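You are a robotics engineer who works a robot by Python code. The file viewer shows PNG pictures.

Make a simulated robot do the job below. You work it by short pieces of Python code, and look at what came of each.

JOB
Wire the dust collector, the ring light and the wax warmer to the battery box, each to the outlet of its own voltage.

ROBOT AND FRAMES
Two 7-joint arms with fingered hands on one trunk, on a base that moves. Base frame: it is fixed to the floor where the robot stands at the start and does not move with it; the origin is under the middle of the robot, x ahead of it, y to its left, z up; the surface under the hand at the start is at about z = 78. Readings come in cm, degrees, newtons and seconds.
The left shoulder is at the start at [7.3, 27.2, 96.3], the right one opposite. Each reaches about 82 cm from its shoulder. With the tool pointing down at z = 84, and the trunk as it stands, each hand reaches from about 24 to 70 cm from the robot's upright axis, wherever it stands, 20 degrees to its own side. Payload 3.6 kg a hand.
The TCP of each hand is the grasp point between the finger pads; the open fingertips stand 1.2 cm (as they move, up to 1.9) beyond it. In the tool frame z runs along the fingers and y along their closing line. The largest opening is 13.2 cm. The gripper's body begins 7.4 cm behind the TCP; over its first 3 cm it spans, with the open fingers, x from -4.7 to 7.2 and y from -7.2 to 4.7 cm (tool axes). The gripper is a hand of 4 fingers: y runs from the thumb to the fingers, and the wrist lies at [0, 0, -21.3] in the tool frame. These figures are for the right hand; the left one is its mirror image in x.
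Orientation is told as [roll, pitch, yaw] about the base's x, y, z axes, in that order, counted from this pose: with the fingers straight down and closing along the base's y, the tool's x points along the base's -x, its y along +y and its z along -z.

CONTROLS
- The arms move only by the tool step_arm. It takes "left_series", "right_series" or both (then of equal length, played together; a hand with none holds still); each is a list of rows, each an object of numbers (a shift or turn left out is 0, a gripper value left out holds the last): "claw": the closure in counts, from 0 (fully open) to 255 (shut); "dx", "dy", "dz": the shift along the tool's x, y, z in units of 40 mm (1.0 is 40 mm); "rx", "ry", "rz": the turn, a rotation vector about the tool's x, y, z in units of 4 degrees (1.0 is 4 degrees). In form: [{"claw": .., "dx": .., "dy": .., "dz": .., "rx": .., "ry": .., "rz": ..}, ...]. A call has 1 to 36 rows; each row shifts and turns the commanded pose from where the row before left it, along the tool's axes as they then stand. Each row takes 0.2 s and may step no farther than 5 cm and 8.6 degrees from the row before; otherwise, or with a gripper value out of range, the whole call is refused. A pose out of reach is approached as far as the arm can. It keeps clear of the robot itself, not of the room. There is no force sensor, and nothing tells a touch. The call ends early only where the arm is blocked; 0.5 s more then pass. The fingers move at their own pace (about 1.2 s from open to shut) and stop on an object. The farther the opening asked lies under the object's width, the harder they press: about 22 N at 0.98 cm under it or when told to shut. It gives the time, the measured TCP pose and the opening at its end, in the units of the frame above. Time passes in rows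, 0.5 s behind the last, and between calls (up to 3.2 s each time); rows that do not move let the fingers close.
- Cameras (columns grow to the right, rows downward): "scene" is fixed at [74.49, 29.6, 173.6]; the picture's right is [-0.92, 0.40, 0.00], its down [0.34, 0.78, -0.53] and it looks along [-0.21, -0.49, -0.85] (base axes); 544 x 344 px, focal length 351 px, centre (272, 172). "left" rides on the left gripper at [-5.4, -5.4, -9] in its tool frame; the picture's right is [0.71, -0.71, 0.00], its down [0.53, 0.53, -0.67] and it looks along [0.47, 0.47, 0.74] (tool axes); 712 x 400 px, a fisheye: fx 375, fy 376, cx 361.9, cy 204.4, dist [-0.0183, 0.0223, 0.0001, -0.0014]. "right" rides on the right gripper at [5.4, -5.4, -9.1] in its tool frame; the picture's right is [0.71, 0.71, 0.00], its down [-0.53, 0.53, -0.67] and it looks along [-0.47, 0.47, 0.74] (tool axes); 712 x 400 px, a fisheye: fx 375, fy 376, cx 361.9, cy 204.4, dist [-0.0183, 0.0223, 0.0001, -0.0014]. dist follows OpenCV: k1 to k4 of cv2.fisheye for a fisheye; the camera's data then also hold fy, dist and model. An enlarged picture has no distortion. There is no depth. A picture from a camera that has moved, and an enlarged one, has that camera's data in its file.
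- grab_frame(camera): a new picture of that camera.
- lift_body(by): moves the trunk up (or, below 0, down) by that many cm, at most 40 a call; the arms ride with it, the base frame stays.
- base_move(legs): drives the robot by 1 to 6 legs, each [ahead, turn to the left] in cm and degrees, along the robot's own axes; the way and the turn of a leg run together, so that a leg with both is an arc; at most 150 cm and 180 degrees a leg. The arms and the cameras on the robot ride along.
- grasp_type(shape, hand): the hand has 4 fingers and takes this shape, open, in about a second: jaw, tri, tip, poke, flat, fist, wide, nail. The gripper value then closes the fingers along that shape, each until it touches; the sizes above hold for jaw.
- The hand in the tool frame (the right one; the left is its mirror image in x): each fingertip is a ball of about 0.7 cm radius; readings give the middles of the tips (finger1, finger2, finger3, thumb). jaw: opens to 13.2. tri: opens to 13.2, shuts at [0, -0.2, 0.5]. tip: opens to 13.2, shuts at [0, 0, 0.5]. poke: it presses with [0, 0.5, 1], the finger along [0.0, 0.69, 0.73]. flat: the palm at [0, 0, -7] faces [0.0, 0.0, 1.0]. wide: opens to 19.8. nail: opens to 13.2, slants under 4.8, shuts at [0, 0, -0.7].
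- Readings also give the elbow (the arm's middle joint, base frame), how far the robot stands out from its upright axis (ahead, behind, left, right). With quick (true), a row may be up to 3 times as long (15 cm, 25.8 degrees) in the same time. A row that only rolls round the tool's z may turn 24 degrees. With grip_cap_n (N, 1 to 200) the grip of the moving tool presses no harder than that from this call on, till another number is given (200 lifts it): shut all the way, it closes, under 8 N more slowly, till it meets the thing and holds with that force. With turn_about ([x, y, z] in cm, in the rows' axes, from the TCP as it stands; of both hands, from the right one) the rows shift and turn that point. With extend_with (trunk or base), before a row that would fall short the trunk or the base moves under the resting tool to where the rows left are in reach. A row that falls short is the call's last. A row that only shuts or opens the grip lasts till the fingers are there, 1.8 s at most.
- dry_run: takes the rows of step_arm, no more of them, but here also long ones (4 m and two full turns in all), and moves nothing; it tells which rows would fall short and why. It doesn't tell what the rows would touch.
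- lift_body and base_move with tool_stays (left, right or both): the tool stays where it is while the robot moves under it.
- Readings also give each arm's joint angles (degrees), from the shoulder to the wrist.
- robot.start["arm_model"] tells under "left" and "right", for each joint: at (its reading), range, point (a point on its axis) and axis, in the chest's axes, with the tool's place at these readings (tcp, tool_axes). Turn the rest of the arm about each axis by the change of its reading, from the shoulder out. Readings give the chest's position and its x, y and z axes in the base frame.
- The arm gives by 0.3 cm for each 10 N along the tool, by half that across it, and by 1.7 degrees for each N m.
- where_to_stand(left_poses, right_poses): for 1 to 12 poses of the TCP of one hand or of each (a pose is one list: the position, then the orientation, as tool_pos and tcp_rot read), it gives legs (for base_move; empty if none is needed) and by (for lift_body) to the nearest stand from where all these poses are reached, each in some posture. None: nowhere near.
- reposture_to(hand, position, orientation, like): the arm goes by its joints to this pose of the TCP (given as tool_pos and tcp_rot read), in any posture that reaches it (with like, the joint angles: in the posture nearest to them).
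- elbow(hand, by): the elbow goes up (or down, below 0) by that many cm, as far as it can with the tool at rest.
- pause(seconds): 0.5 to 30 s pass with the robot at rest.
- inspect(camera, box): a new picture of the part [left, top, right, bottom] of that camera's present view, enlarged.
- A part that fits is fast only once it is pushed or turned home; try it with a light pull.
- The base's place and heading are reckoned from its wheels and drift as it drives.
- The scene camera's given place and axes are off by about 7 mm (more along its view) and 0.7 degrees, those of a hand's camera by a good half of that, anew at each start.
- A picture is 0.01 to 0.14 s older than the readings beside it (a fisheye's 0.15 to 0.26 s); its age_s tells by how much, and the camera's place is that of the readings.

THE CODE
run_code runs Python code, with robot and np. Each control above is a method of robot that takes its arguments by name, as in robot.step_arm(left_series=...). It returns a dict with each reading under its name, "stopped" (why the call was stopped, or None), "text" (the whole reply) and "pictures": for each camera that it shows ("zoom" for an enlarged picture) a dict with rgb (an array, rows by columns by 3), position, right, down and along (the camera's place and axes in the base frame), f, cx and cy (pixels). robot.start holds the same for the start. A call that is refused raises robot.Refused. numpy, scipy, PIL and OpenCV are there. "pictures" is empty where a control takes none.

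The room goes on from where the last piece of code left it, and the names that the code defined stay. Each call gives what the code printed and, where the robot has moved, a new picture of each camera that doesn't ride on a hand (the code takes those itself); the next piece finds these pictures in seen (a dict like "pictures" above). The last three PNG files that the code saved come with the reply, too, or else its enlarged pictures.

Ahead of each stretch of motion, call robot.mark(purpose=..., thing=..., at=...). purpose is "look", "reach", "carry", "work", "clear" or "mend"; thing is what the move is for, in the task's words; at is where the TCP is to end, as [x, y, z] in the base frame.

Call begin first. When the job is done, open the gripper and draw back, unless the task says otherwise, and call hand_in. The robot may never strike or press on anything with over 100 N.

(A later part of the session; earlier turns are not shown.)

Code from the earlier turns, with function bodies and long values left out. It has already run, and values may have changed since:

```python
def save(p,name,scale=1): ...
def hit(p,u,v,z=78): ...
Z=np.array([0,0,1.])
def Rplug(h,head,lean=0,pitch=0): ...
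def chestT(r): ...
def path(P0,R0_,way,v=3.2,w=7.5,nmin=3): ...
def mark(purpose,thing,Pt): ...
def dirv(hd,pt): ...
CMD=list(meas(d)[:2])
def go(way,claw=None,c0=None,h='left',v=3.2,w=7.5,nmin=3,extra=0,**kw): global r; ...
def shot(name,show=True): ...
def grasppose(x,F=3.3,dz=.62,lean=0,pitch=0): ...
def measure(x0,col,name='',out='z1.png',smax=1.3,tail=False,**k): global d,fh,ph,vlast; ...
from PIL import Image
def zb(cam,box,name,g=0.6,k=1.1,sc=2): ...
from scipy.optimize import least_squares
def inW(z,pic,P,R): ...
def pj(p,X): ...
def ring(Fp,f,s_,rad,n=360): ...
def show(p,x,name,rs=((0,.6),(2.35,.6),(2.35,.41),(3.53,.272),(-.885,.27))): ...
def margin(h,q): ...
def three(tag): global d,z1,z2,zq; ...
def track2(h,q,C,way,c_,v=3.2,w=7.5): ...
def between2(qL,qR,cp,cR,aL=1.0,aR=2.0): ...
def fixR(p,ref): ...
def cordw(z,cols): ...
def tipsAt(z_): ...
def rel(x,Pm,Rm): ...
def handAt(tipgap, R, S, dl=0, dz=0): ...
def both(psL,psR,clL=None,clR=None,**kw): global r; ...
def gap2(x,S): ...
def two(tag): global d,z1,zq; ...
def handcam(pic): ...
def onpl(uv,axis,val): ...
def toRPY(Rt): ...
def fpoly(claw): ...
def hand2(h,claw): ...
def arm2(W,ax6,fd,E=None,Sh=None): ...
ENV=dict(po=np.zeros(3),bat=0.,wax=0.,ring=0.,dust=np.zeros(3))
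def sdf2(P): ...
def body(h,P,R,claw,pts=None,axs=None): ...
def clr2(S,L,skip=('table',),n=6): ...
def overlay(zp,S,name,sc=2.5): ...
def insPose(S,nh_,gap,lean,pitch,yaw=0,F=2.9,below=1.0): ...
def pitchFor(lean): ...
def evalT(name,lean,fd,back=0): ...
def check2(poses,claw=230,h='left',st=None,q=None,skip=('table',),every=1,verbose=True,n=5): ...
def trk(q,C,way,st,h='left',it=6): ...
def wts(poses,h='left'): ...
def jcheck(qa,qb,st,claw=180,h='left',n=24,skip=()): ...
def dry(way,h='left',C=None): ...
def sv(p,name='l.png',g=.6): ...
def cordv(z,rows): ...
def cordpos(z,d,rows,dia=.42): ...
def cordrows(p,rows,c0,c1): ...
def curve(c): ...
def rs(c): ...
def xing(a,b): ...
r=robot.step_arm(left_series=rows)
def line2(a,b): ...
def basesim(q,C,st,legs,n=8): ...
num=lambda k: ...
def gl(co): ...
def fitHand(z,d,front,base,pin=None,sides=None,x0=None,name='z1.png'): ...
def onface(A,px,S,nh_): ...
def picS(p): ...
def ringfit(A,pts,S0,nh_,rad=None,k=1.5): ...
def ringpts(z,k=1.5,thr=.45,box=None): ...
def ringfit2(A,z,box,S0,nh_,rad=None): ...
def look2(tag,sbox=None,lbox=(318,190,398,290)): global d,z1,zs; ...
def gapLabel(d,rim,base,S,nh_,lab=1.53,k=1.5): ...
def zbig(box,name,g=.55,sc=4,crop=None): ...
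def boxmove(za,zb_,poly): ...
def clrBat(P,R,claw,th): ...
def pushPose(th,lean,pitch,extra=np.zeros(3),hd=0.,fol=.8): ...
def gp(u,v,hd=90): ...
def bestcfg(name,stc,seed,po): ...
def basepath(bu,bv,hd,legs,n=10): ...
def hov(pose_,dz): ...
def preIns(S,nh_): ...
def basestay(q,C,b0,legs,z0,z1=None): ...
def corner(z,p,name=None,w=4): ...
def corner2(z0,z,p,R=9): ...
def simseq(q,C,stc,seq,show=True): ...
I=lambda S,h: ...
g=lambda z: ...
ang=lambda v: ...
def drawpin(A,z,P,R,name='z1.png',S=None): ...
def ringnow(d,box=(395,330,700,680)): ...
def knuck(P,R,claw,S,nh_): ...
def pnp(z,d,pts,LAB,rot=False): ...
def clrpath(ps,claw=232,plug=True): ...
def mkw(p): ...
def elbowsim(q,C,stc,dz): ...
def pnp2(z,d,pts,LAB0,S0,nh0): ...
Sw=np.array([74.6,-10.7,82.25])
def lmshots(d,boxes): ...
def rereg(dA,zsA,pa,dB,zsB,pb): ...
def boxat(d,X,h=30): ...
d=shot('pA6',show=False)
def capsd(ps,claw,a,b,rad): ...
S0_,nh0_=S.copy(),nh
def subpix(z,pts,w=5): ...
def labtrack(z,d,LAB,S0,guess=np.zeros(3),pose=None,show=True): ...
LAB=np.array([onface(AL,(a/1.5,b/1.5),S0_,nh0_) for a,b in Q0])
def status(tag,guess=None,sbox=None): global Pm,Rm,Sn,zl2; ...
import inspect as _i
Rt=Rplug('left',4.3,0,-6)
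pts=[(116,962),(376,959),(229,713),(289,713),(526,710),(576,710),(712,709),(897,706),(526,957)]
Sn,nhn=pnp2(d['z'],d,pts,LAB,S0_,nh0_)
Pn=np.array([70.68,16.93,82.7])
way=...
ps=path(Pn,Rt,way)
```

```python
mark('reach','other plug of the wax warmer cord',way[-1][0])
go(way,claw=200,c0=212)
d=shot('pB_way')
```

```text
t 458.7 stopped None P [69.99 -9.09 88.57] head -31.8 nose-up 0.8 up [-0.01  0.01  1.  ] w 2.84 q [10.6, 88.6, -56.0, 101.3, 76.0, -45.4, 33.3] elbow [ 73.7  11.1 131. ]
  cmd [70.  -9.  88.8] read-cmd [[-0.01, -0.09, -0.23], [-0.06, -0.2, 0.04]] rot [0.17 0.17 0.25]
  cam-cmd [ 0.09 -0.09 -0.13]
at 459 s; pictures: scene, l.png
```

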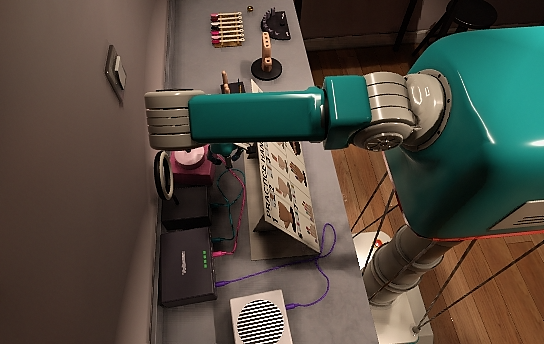

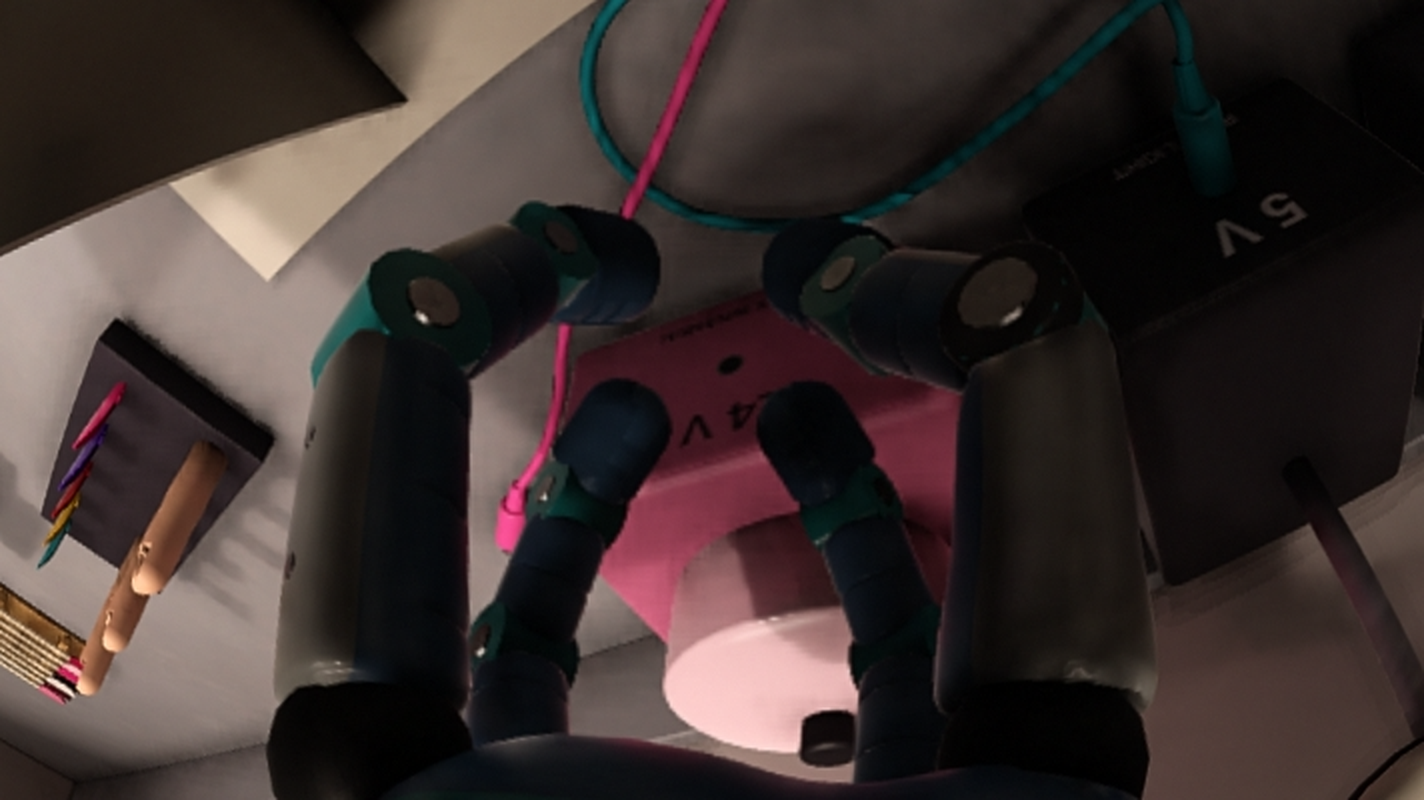

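```python
z=zb('left',[220,190,320,290],'z1.png',.6,1.1,1.5)
A=inW(z,d['pic'],*d['cmd']);AB=A
z2=zb('left',[280,130,420,260],'z2.png',.5,1.3,1.5);Aw=inW(z2,d['pic'],*d['cmd'])
for p in [(517,487),(508,548),(545,450),(562,380),(566,330),(628,215),(720,0)]:
    print(p,hit(d['v'],p[0]/2,p[1]/2,79.5 if p[1]>480 else 79.1).round(2))
for p in [(577,358),(765,290),(272,280),(275,440),(113,320)]:
    print(p,hit(d['v'],p[0]/2,p[1]/2,78.9).round(2))
print(hit(d['v'],730/2,364/2,82.25).round(2))
```

```text
(517, 487) [ 77.36 -22.47  79.5 ]
(508, 548) [ 80.02 -25.58  79.5 ]
(545, 450) [ 76.7 -20.5  79.1]
(562, 380) [ 74.48 -17.78  79.1 ]
(566, 330) [ 72.95 -16.33  79.1 ]
(628, 215) [ 70.77 -12.31  79.1 ]
(720, 0) [67.02 -6.93 79.1 ]
(577, 358) [ 74.14 -16.88  78.9 ]
(765, 290) [ 75.14 -10.43  78.9 ]
(272, 280) [ 65.62 -23.61  78.9 ]
(275, 440) [ 70.31 -30.32  78.9 ]
(113, 320) [ 61.93 -31.53  78.9 ]
[ 74.64 -11.42  82.25]
at 459 s; pictures: z1.png, z2.png
```

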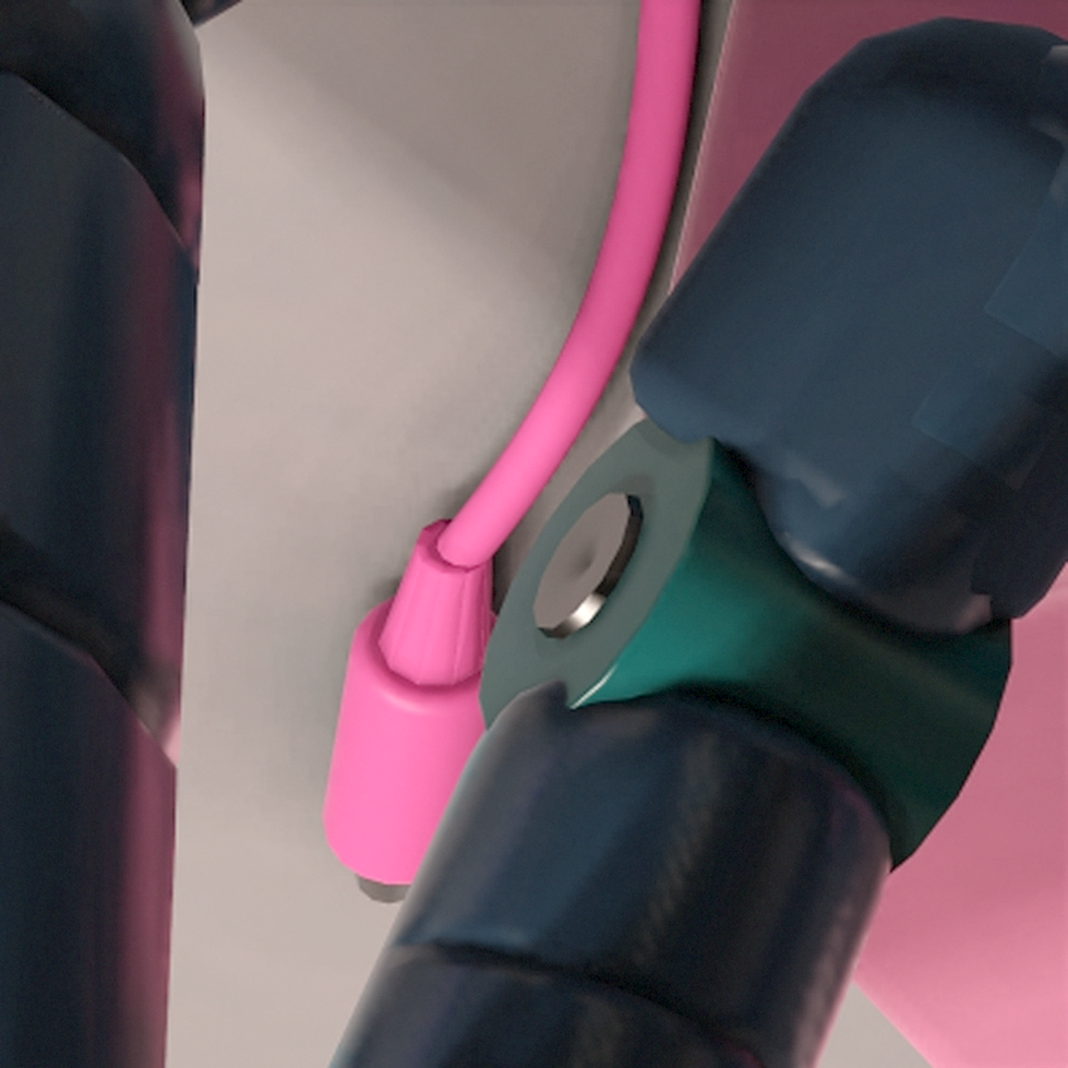

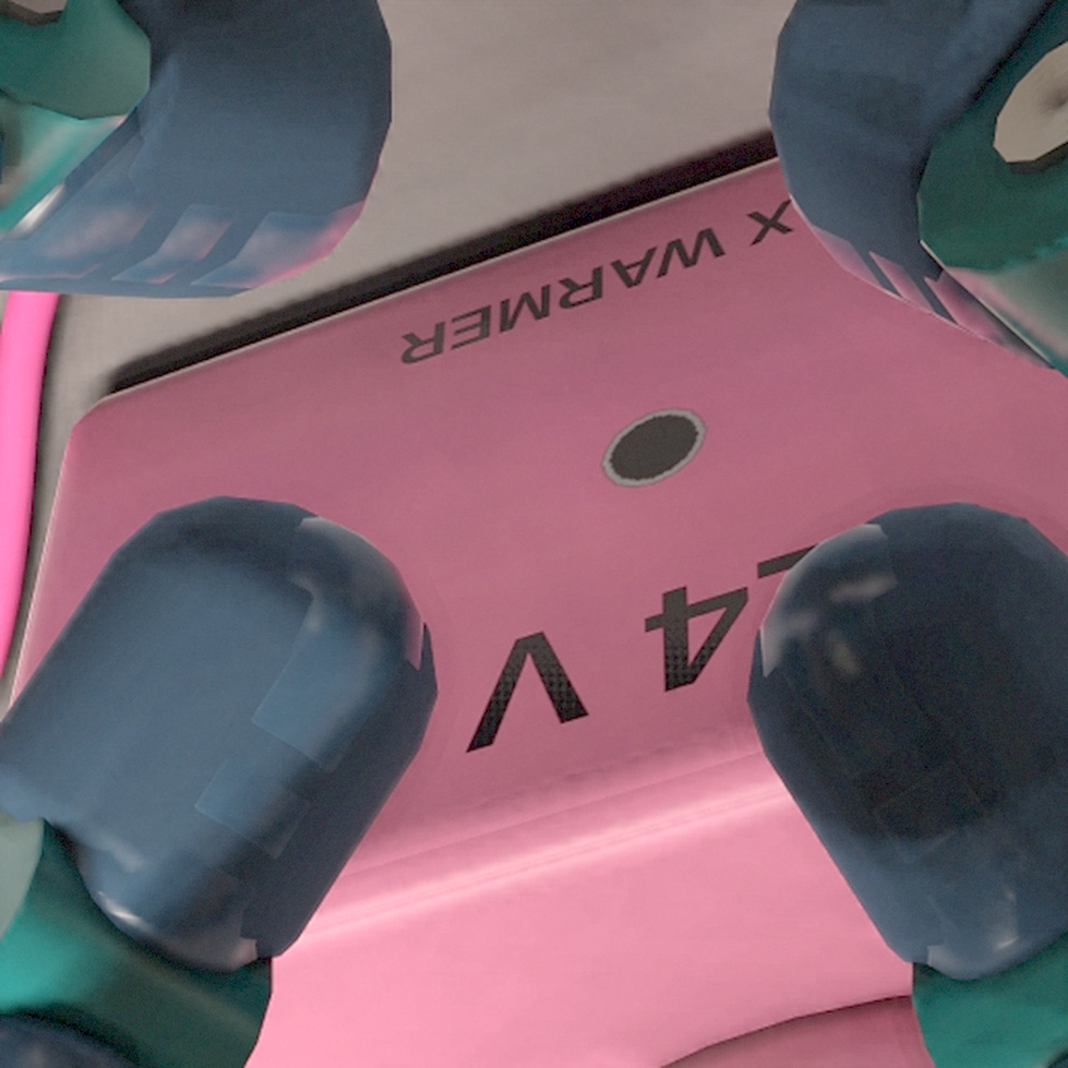

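```python
tl=hit(AB,455/1.5,548/1.5,79.5);bs=hit(AB,435/1.5,632/1.5,79.5);print(tl,bs)
hd=-50;x0=np.r_[tl+dirv(hd,0)*3.6,hd,0]
def resB(t):
    f=dirv(t[2],0);F=np.array([t[0],t[1],79.5]);o=[]
    for s_,rad,pts in ((0,.6,[(325,825),(343,863),(380,882)]),(2.35,.41,[(381,655),(408,682),(440,686),(476,672)])):
        C=pj(AB,ring(F,f,s_,rad,720))*1.5
        o+=[np.min(np.linalg.norm(C-np.array(q_),axis=1)) for q_ in pts]
    return o
s=least_squares(resB,[x0[0],x0[1],hd]);print(s.x,s.fun.round(0))
xB=np.array([s.x[0],s.x[1],79.5,s.x[2],0]);Image.fromarray(z['rgb']).resize((1068,1068)).save('z1.png');show(AB,xB,'z1.png')
# wax face
a=hit(Aw,105/1.5,397/1.5,79.2);b=hit(Aw,775/1.5,157/1.5,79.2);print(a,b,np.degrees(np.arctan2(-(b-a)[0],(b-a)[1])))
a=hit(Aw,110/1.5,378/1.5,78.9);b=hit(Aw,772/1.5,128/1.5,78.9);print(a,b,np.degrees(np.arctan2(-(b-a)[0],(b-a)[1])))
print(hit(Aw,653/1.5,447/1.5,82.25),Sw)
a=hit(Aw,467/1.5,752/1.5,84.74);b=hit(Aw,668/1.5,691/1.5,84.74);print(a,b,np.degrees(np.arctan2(-(b-a)[0],(b-a)[1])))
G=grasppose(xB,F=3.15,dz=.5,pitch=-1);print(G[0])
for dz in (0,3,7): print(dz,clrpath([hov(G,dz)],192,False),clrpath([hov(G,dz)],232,False))
ps=path(*CMD,[(np.array([73.5,-17,88.8]),Rplug('left',-43,0,-1)),hov(G,7),G]);check2(ps,192)
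```

```text
[ 77.37 -22.35  79.5 ] [ 78.02 -23.16  79.5 ]
[ 79.66 -25.06 -49.3 ] [1. 1. 1. 1. 0. 1. 0.]
[ 73.95 -16.33  79.2 ] [ 74.88 -10.35  79.2 ] -8.871614227577314
[ 73.98 -16.35  78.9 ] [ 74.82 -10.32  78.9 ] -7.9119052660128615
[ 74.7  -11.43  82.25] [ 74.6  -10.7   82.25]
[ 74.5  -12.79  84.74] [ 74.73 -11.37  84.74] -9.163065204248817
[ 77.6  -22.66  79.98]
0 (0.79, 'wax', 'knuck', 0) (1.44, 'wax', 'knuck', 0)
3 (1.03, 'wax', 'knuck', 0) (1.58, 'wax', 'fing', 0)
7 (1.95, 'pot', 'knuck', 0) (2.56, 'pot', 'knuck', 0)
rows 10 ikerr 0.01 margin 27 q [ 33.  52. -55.  29.  89. -55. -30.] j4 min/max 29.0 100.0 elbow [ 64.  -2. 118.] [(0.79, ('wax', 'knuck'), 8), (0.83, ('pot', 'fing'), 2), (0.83, ('wax', 'fing'), 8), (0.99, ('pot', 'knuck'), 2), (2.47, ('pot', 'palm'), 8)]
at 459 s; pictures: z1.png
```

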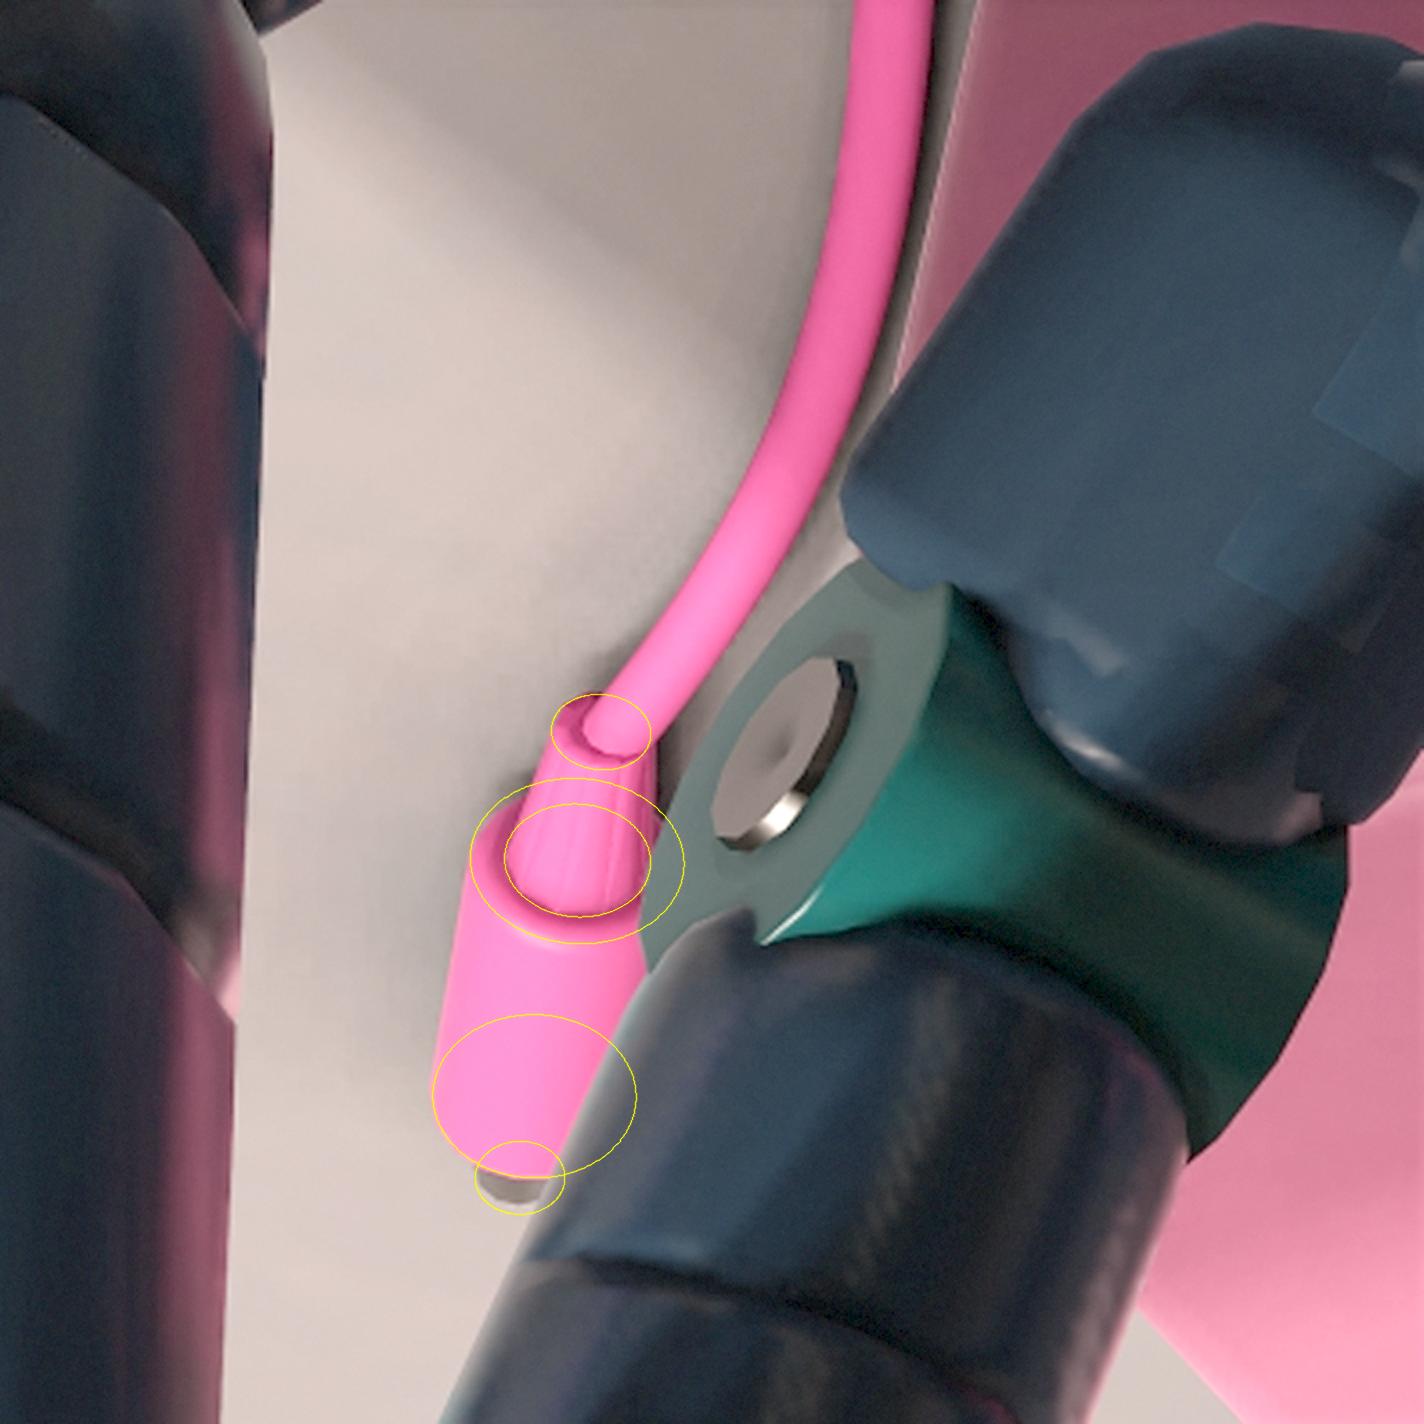

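```python
for cl in (192,205,212,232):
    S_,L_=body('left',np.zeros(3),np.eye(3),cl)
    m=(np.abs(S_[:,0])<.01)&(S_[:,1]>0)&(S_[:,2]>-10)
    print(cl,[(round(s[1],2),round(s[2],1),round(s[3],2)) for s in S_[m].tolist()])
z3=zb('left',[270,230,400,360],'z2.png',.6,1.1,1.5);A3=inW(z3,d['pic'],*d['cmd'])
print(r['text'][-700:])
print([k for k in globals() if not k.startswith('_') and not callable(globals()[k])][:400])
```

```text
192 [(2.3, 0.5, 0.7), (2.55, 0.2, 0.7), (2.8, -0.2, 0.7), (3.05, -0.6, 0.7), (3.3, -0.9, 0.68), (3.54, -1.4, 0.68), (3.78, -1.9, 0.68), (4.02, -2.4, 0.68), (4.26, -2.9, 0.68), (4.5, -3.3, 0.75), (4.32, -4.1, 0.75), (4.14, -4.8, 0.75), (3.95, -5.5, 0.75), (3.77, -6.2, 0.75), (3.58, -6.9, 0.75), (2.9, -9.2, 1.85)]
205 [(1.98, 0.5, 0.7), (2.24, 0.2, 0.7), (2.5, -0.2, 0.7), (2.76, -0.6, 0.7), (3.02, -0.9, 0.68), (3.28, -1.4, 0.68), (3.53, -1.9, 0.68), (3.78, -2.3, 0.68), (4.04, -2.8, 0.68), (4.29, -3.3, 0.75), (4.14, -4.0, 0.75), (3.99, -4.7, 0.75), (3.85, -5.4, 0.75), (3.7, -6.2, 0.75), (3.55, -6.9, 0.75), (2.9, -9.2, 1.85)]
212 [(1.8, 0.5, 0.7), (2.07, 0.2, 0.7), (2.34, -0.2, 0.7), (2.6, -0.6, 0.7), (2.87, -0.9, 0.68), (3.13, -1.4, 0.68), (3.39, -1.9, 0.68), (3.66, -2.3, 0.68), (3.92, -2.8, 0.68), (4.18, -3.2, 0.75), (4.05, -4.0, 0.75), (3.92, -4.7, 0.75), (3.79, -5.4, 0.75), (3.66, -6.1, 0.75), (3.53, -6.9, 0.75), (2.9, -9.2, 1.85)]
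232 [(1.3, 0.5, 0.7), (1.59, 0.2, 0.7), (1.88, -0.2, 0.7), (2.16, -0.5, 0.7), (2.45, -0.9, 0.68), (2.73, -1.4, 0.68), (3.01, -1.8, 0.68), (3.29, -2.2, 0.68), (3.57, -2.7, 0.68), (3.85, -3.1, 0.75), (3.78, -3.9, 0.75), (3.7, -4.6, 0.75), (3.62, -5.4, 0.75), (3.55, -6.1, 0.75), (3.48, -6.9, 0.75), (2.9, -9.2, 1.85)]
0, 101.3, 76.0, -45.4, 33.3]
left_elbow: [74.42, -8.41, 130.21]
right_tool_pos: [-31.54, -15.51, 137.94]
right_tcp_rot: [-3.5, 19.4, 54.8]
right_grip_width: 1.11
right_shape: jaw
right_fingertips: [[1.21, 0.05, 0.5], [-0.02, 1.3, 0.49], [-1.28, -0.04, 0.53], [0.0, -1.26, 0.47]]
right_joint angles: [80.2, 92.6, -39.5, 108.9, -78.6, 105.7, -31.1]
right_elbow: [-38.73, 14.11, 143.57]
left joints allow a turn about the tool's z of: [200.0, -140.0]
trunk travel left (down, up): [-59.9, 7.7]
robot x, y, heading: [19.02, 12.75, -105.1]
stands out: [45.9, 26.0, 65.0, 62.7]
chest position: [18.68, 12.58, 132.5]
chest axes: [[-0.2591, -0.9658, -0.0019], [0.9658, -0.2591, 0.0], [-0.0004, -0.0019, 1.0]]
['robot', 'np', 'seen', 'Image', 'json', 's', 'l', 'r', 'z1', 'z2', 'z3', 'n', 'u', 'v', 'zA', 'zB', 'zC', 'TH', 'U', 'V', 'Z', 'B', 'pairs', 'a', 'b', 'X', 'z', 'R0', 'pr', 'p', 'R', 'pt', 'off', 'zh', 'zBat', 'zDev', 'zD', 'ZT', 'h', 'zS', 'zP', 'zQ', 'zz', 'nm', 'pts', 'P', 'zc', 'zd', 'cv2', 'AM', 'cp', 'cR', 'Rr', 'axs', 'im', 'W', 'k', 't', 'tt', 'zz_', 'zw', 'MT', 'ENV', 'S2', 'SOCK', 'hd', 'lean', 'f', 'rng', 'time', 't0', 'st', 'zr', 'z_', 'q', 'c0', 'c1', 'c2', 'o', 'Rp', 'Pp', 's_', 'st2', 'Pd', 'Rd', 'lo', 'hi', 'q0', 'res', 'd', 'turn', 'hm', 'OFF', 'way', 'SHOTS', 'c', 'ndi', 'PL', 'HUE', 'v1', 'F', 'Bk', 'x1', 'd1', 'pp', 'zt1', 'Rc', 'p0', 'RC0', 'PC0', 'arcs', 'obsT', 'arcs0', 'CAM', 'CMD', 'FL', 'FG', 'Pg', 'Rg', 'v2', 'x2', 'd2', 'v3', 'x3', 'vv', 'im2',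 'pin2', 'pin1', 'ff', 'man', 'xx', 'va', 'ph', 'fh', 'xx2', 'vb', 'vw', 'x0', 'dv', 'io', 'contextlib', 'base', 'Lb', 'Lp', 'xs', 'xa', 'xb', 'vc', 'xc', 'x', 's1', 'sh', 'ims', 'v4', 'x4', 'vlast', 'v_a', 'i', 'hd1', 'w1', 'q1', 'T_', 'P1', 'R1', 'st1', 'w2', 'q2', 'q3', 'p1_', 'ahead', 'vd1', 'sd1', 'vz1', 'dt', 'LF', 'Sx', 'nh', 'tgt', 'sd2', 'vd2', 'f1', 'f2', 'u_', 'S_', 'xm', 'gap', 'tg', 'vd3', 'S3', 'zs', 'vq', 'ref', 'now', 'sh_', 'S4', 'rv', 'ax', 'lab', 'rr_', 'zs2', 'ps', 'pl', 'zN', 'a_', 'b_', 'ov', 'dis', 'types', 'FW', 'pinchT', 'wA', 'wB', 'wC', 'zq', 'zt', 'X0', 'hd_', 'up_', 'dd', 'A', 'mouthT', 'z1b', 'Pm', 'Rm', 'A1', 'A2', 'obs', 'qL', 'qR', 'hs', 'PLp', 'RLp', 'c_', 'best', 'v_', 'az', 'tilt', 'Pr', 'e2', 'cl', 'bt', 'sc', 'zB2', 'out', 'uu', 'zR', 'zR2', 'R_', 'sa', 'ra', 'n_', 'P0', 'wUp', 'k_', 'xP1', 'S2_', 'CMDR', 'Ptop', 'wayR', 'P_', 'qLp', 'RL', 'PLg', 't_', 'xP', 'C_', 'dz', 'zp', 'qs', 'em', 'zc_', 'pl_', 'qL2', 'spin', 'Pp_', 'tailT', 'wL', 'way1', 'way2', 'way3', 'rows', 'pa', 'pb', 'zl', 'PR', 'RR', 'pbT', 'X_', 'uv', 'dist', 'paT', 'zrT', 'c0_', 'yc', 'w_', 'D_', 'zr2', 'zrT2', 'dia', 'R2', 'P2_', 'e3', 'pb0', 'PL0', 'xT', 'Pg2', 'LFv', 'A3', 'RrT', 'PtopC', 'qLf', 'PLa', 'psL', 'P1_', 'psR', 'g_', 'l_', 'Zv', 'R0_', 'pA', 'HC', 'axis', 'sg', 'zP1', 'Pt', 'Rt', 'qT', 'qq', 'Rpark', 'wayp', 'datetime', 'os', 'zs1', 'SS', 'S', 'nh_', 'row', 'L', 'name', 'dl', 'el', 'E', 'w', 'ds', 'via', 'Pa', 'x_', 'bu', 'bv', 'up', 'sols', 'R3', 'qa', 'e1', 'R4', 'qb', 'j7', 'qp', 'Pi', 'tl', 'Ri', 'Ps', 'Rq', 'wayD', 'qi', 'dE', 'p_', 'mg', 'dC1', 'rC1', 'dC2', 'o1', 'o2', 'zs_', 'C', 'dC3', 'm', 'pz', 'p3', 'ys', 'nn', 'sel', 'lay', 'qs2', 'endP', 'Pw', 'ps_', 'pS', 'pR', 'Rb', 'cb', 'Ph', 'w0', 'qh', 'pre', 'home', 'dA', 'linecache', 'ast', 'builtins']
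at 459 s; pictures: z2.png
```

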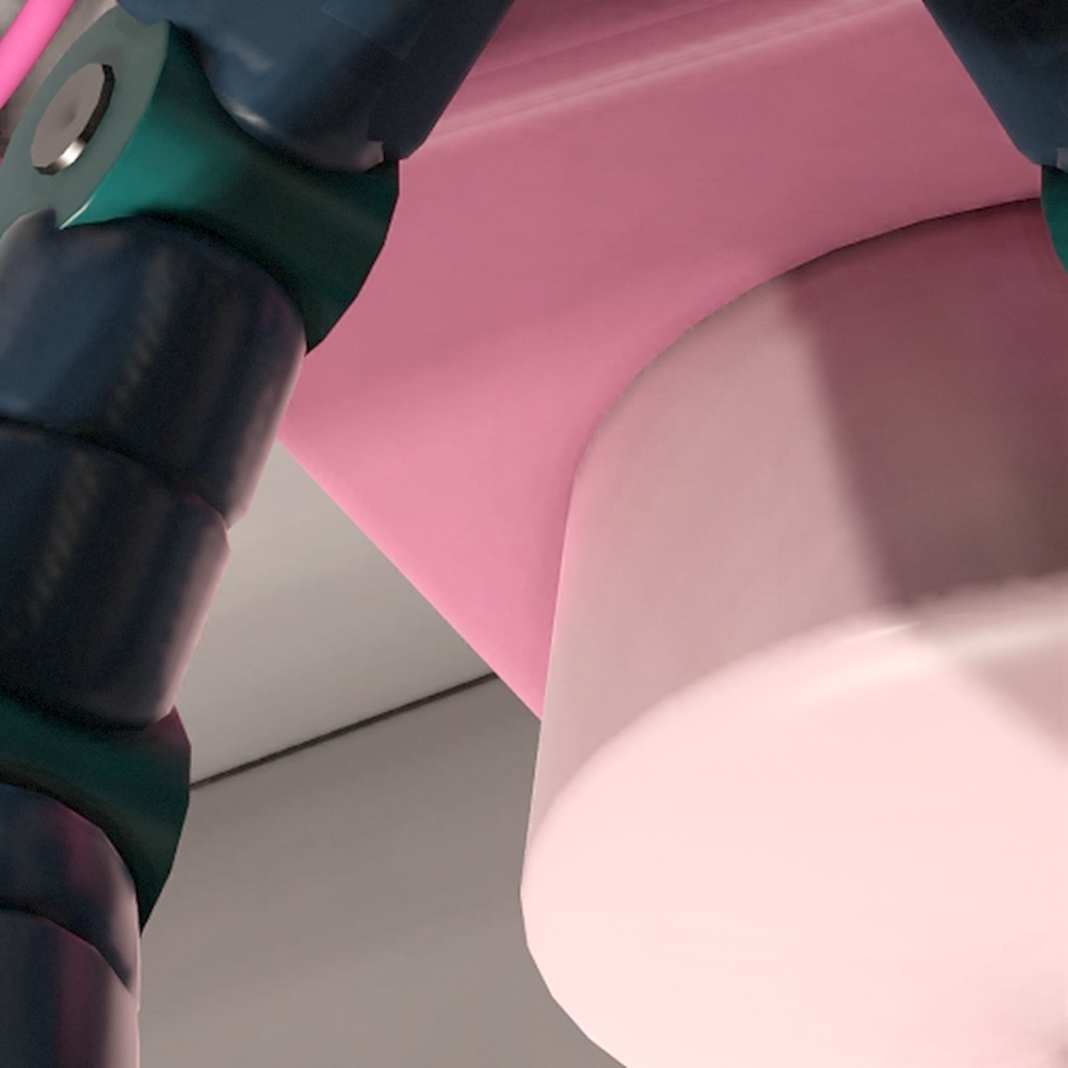

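```python
e1=hit(A3,282/1.5,440/1.5,85.4);e2=hit(A3,540/1.5,719/1.5,85.4);print(e1,e2,np.degrees(np.arctan2((e2-e1)[1],(e2-e1)[0])))
print('backsplash foot',hit(A3,192/1.5,788/1.5,78.9),hit(A3,492/1.5,678/1.5,78.9))
pp_=np.array([hit(A3,p[0]/1.5,p[1]/1.5,85.55) for p in [(585,450),(630,382),(700,322),(790,270),(880,236),(960,212),(1038,199)]])
s=least_squares(lambda t:np.linalg.norm(pp_[:,:2]-t[:2],axis=1)-t[2],[80,-12,4]);print('pot',s.x,s.fun.round(2))
# the model's warmer
for v_ in (-15,-16,-17,-18): print(v_,{k_:round(float(x_[0]),2) for k_,x_ in sdf2(np.array([[78.4,v_,83.]])).items() if k_ in('wax','pot')})
print({k_:round(float(x_[0]),2) for k_,x_ in sdf2(np.array([[73,-11.4,83.]])).items() if k_ in('wax','pot')})
nside=dirv(-9+90,0)
print('TCP to side',(e1-G[0])@nside,(e2-G[0])@nside, 'corner',(np.array([73.95,-16.7,79])-G[0])@nside)
```

```text
[ 77.04 -17.34  85.4 ] [ 81.49 -18.08  85.4 ] -9.450446043043652
backsplash foot [ 89.92 -30.1   78.9 ] [ 89.78 -25.01  78.9 ]
pot [ 81.44 -12.56   4.29] [-0.    0.01 -0.    0.   -0.01  0.01 -0.  ]
-15 {'wax': -1.59, 'pot': 2.0}
-16 {'wax': -0.61, 'pot': 2.13}
-17 {'wax': 0.38, 'pot': 2.57}
-18 {'wax': 1.36, 'pot': 3.22}
{'wax': 1.46, 'pot': 4.16}
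TCP to side 5.168737356307162 5.133280820341079 corner 5.319484856704401
at 459 s; pictures: none, as the robot has not moved
```

```python
print('strut foot',hit(d['v'],405/2,100/2,79.1),'plate edge',hit(d['v'],272/2,280/2,79.0),hit(d['v'],590/2,2/2,79.0))
if 'sdf2_old' not in globals(): sdf2_old=sdf2
WX=dict(S=np.array([74.7,-11.43,82.25]),h=-9.2,hw=5.45)
def sdf2(Pts,*a,**k):
    o=sdf2_old(Pts,*a,**k);n_=dirv(WX['h'],0);l_=np.cross(Z,n_);Q=Pts-WX['S']
    q_=np.c_[np.abs(Q@n_-6.5)-6.5,np.abs(Q@l_)-WX['hw'],np.abs(Q[:,2])-3.3]
    o['wax']=np.linalg.norm(np.maximum(q_,0),axis=1)+np.minimum(q_.max(1),0)
    c_=WX['S']+n_*6.83;q_=np.c_[np.linalg.norm((Pts-c_)[:,:2],axis=1)-4.3,Pts[:,2]-90.3]
    o['pot']=np.linalg.norm(np.maximum(q_,0),axis=1)+np.minimum(q_.max(1),0)
    return o
print((e1-WX['S'])@np.cross(Z,dirv(-9.2,0)),WX['S']+dirv(-9.2,0)*6.83)
for ln in (0,4,-4):
    G=grasppose(xB,F=3.15,dz=.5,pitch=-1,lean=ln);print(ln,G[0].round(2),(-G[1][:,2]).round(3),[clrpath([G],c_,False) for c_ in (195,205,232)])
stc=chestT(r);q=np.array(r['left_joint angles'],float)
for dzc in (0,-3,-6):
    print('chest',dzc)
    st_=(stc[0]+[0,0,dzc],stc[1])
    simseq(q,CMD,st_,[('hover',[(np.array([73,-18,89]),Rplug('left',-43,0,-1)),hov(G,7)],200),('down',[G],205),('up',[hov(G,3)],232),
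      ('out',[(np.array([72.5,-21.5,84.5]),Rplug('left',-40,0,-1)),(np.array([69.5,-16,84.5]),Rplug('left',-22,0,-1)),(np.array([69.6,-10.6,83.2]),Rplug('left',-9,0,-2))],232),('in',[(np.array([71.8,-10.95,82.9]),Rplug('left',-9,0,-8))],232)])
```

```text
strut foot [ 64.35 -15.18  79.1 ] plate edge [ 65.61 -23.51  79.  ] [65.3  -9.59 79.  ]
-5.461873165729894 [ 81.44 -12.52  82.25]
0 [ 77.6  -22.66  79.98] [-0.01  0.01  1.  ] [(-0.08, 'wax', 'knuck', 0), (0.09, 'wax', 'knuck', 0), (0.53, 'wax', 'knuck', 0)]
4 [ 77.62 -22.64  79.98] [0.04 0.06 1.  ] [(-0.27, 'wax', 'knuck', 0), (-0.1, 'wax', 'knuck', 0), (0.34, 'wax', 'knuck', 0)]
-4 [ 77.57 -22.69  79.98] [-0.06 -0.03  1.  ] [(0.13, 'wax', 'knuck', 0), (0.29, 'wax', 'knuck', 0), (0.73, 'wax', 'knuck', 0)]
chest 0
   hover err 0.0 mg 44 j6max -46.0 j4min 55.0 [32, 66, -57, 55, 84, -61, -12] E [69, 1, 123] [(1.7, 'pot', 'fing'), (1.75, 'pot', 'knuck'), (2.08, 'wax', 'fing')]
   down err 0.0 mg 28 j6max -56.0 j4min 30.0 [34, 51, -57, 30, 85, -56, -25] E [64, -3, 118] [(0.29, 'wax', 'knuck'), (0.32, 'wax', 'fing'), (1.82, 'pot', 'knuck')]
   up err 0.0 mg 32 j6max -56.0 j4min 34.0 [33, 59, -57, 43, 84, -58, -18] E [67, -1, 120] [(0.73, 'wax', 'knuck'), (0.75, 'wax', 'fing'), (2.21, 'pot', 'knuck')]
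   out err 0.0 mg 47 j6max -46.0 j4min 49.0 [12, 78, -57, 91, 70, -46, 56] E [72, 10, 125] [(0.88, 'strutR', 'cam'), (1.18, 'wax', 'knuck'), (1.19, 'wax', 'fing')]
   in err 0.0 mg 53 j6max -47.0 j4min 90.0 [12, 77, -58, 90, 62, -47, 61] E [72, 9, 125] [(0.21, 'wax', 'fing'), (0.26, 'wax', 'knuck'), (2.72, 'pot', 'knuck')]
chest -3
   hover err 0.0 mg 40 j6max -47.0 j4min 61.0 [32, 70, -55, 61, 84, -64, -10] E [70, 2, 122] [(1.7, 'pot', 'fing'), (1.75, 'pot', 'knuck'), (2.08, 'wax', 'fing')]
   down err 0.0 mg 41 j6max -58.0 j4min 43.0 [32, 58, -57, 43, 83, -58, -18] E [67, -1, 117] [(0.29, 'wax', 'knuck'), (0.32, 'wax', 'fing'), (1.82, 'pot', 'knuck')]
   up err 0.0 mg 44 j6max -59.0 j4min 46.0 [32, 64, -56, 52, 83, -61, -13] E [68, 0, 119] [(0.73, 'wax', 'knuck'), (0.75, 'wax', 'fing'), (2.21, 'pot', 'knuck')]
   out err 0.0 mg 48 j6max -48.0 j4min 57.0 [11, 82, -55, 96, 71, -48, 57] E [73, 10, 124] [(0.88, 'strutR', 'cam'), (1.18, 'wax', 'knuck'), (1.19, 'wax', 'fing')]
   in err 0.0 mg 48 j6max -48.0 j4min 96.0 [12, 82, -56, 96, 63, -49, 62] E [73, 10, 124] [(0.21, 'wax', 'fing'), (0.26, 'wax', 'knuck'), (2.72, 'pot', 'knuck')]
chest -6
   hover err 0.0 mg 36 j6max -48.0 j4min 66.0 [32, 74, -54, 66, 84, -67, -8] E [71, 2, 120] [(1.7, 'pot', 'fing'), (1.75, 'pot', 'knuck'), (2.08, 'wax', 'fing')]
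   down err 0.0 mg 49 j6max -61.0 j4min 52.0 [32, 64, -55, 52, 82, -61, -13] E [68, 0, 116] [(0.29, 'wax', 'knuck'), (0.32, 'wax', 'fing'), (1.82, 'pot', 'knuck')]
   up err 0.0 mg 52 j6max -61.0 j4min 54.0 [32, 68, -55, 59, 83, -63, -10] E [70, 1, 118] [(0.73, 'wax', 'knuck'), (0.75, 'wax', 'fing'), (2.21, 'pot', 'knuck')]
   out err 0.0 mg 43 j6max -49.0 j4min 63.0 [11, 87, -53, 101, 74, -49, 58] E [74, 10, 124] [(0.88, 'strutR', 'cam'), (1.18, 'wax', 'knuck'), (1.19, 'wax', 'fing')]
   in err 0.0 mg 43 j6max -50.0 j4min 100.0 [11, 86, -54, 100, 66, -51, 63] E [73, 10, 124] [(0.21, 'wax', 'fing'), (0.26, 'wax', 'knuck'), (2.72, 'pot', 'knuck')]
at 459 s; pictures: none, as the robot has not moved
```

```python
G=grasppose(xB,F=3.12,dz=.5,pitch=-1,lean=-4)
Hh=(G[0]+dirv(-99,0)*.35+[0,0,6],G[1])
way=[(np.array([73,-18,88.6]),Rplug('left',-43,-2,-1)),Hh]
ps=path(*CMD,way);check2(ps,200);print(clrpath(ps,200,False))
if clrpath(ps,200,False)[0]>1:
    mark('reach','other plug of the wax warmer cord',G[0])
    go(way,claw=200,c0=200)
    print('reach' in r['text'])
    x=measure(xB,'pink','pB_h6',smax=2.1,tail=True);print(x)
    save(d['pic'],'l.png',2)
```

```text
rows 8 ikerr 0.0 margin 44 q [ 33.  63. -57.  51.  83. -61. -14.] j4 min/max 51.0 100.0 elbow [ 68.  -0. 122.] [(1.61, ('pot', 'fing'), 2), (1.62, ('wax', 'fing'), 4), (1.72, ('pot', 'knuck'), 2), (2.24, ('wax', 'knuck'), 6), (2.74, ('poster', 'cam'), 0)]
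(1.61, 'pot', 'fing', 2)
t 460.8 stopped None P [ 77.55 -23.1   85.74] head -49.5 nose-up 1.0 up [-0.07 -0.03  1.  ] w 2.85 q [32.7, 63.0, -55.9, 50.9, 82.4, -61.2, -13.9] elbow [ 68.2  -0.  121.8]
  cmd [ 77.54 -23.05  85.98] read-cmd [[0.01, -0.05, -0.24], [-0.08, -0.25, 0.1]] rot [ 0.05 -0.09 -0.17]
False
  cam-cmd [-0.05 -0.23 -0.06]
fit [ 79.66 -24.72  79.78 -49.53  -0.74] n 55 med 0.26 inl 0.91
in hand: F 2.54 left 0.09 below TCP 6.26  yaw -0.3 nose-up -1.7
[ 79.66 -24.72  79.78 -49.53  -0.74]
at 461 s; pictures: scene, z1.png, l.png
```

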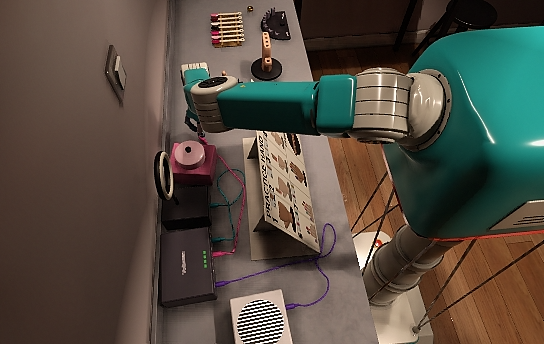

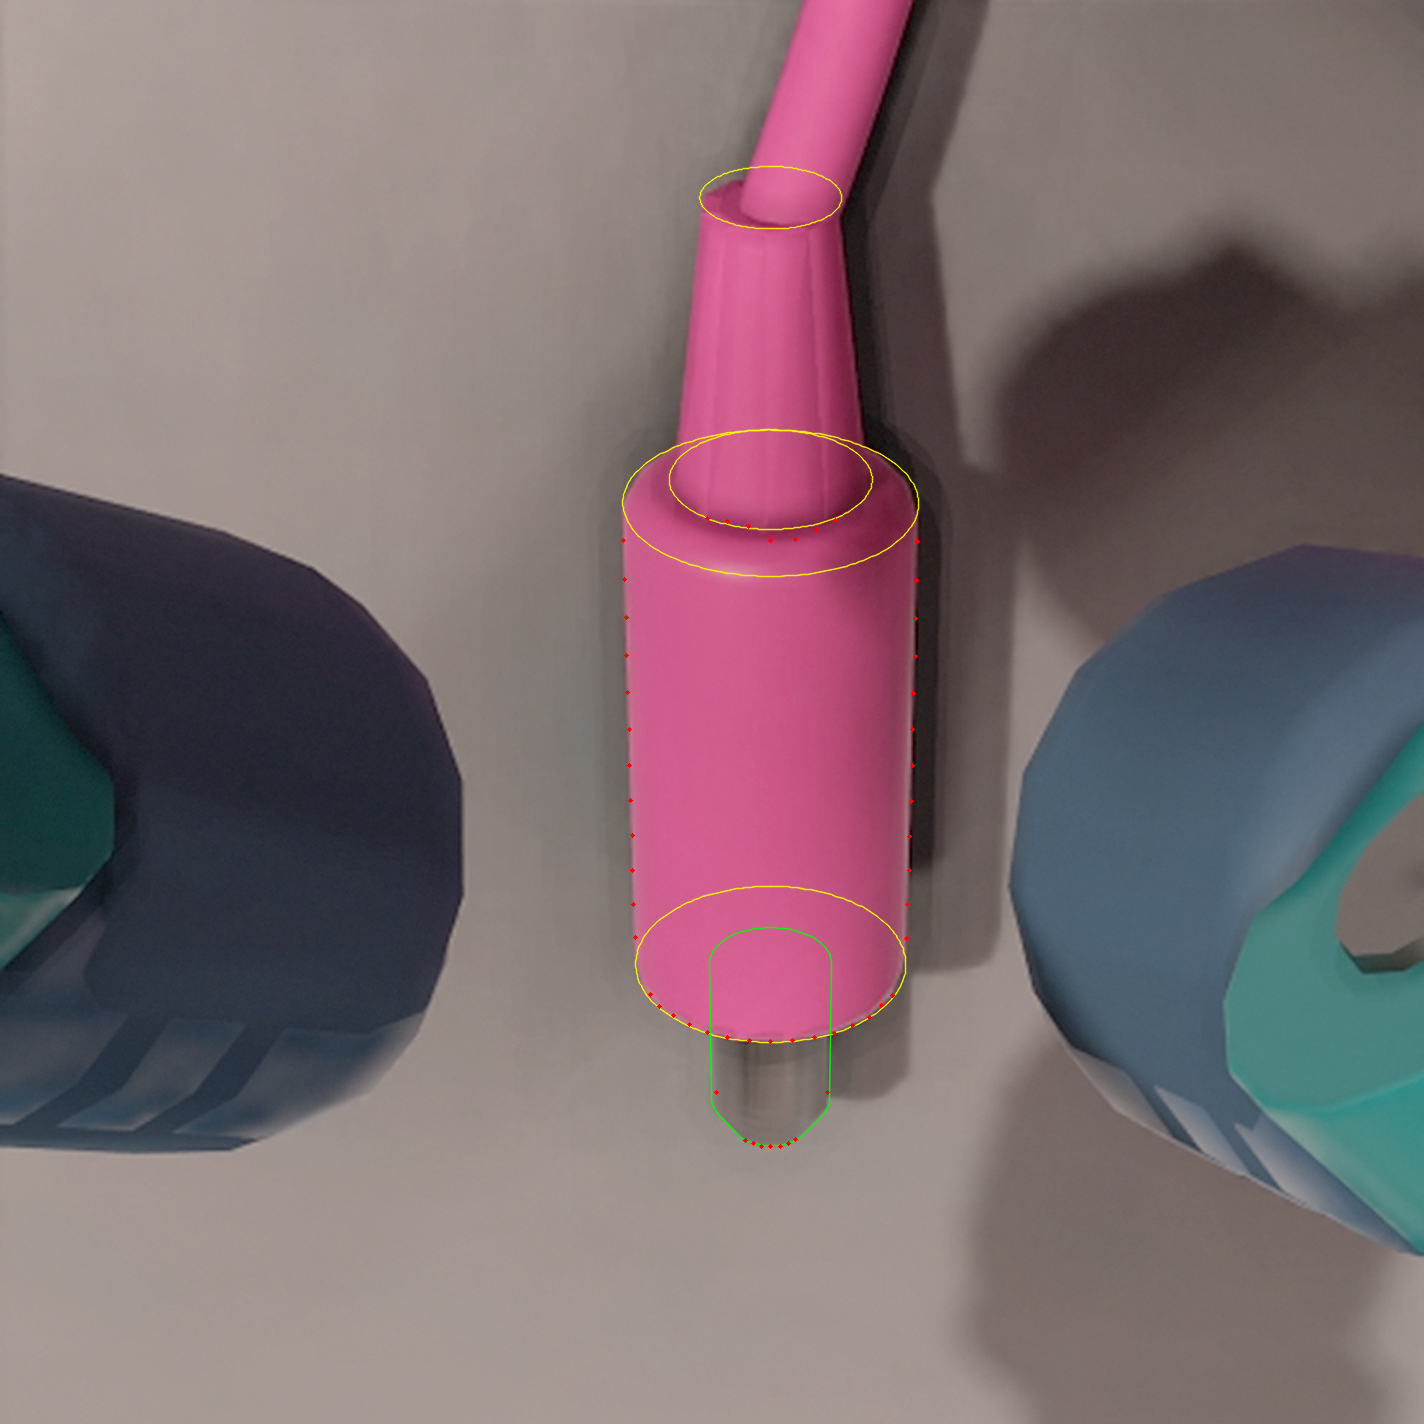

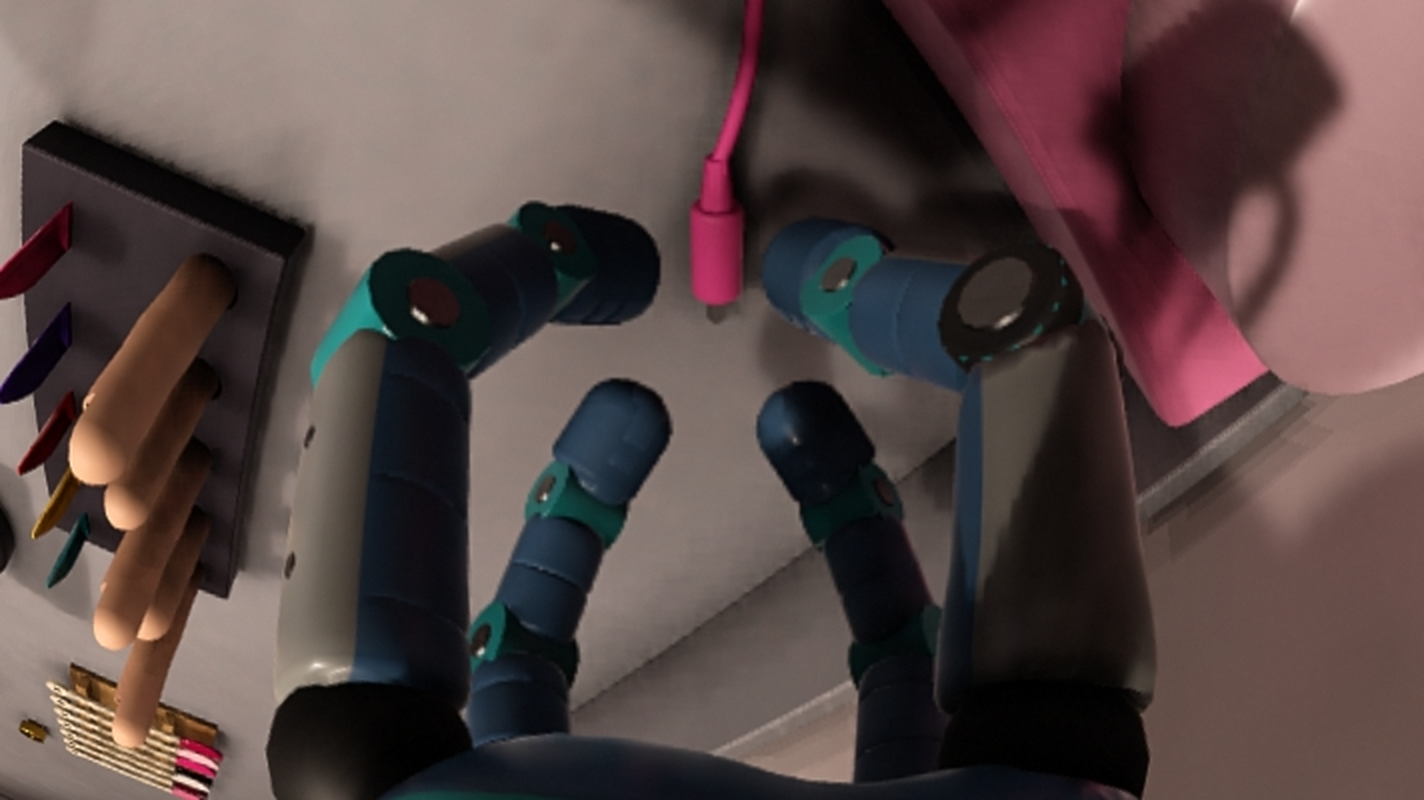

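```python
Cw=d['v']['position'];xB2=x.copy();xB2[:3]=Cw+(x[:3]-Cw)*(79.5-Cw[2])/(x[2]-Cw[2]);xB2[4]=0;print(xB2,Cw)
z3=zb('left',[420,0,600,220],'z2.png',.45,1.3,1.5);A3=inW(z3,d['pic'],*d['cmd'])
```

```text
[ 79.8  -24.85  79.5  -49.53   0.  ] [ 72.26 -17.71  94.75]
at 461 s; pictures: z2.png
```

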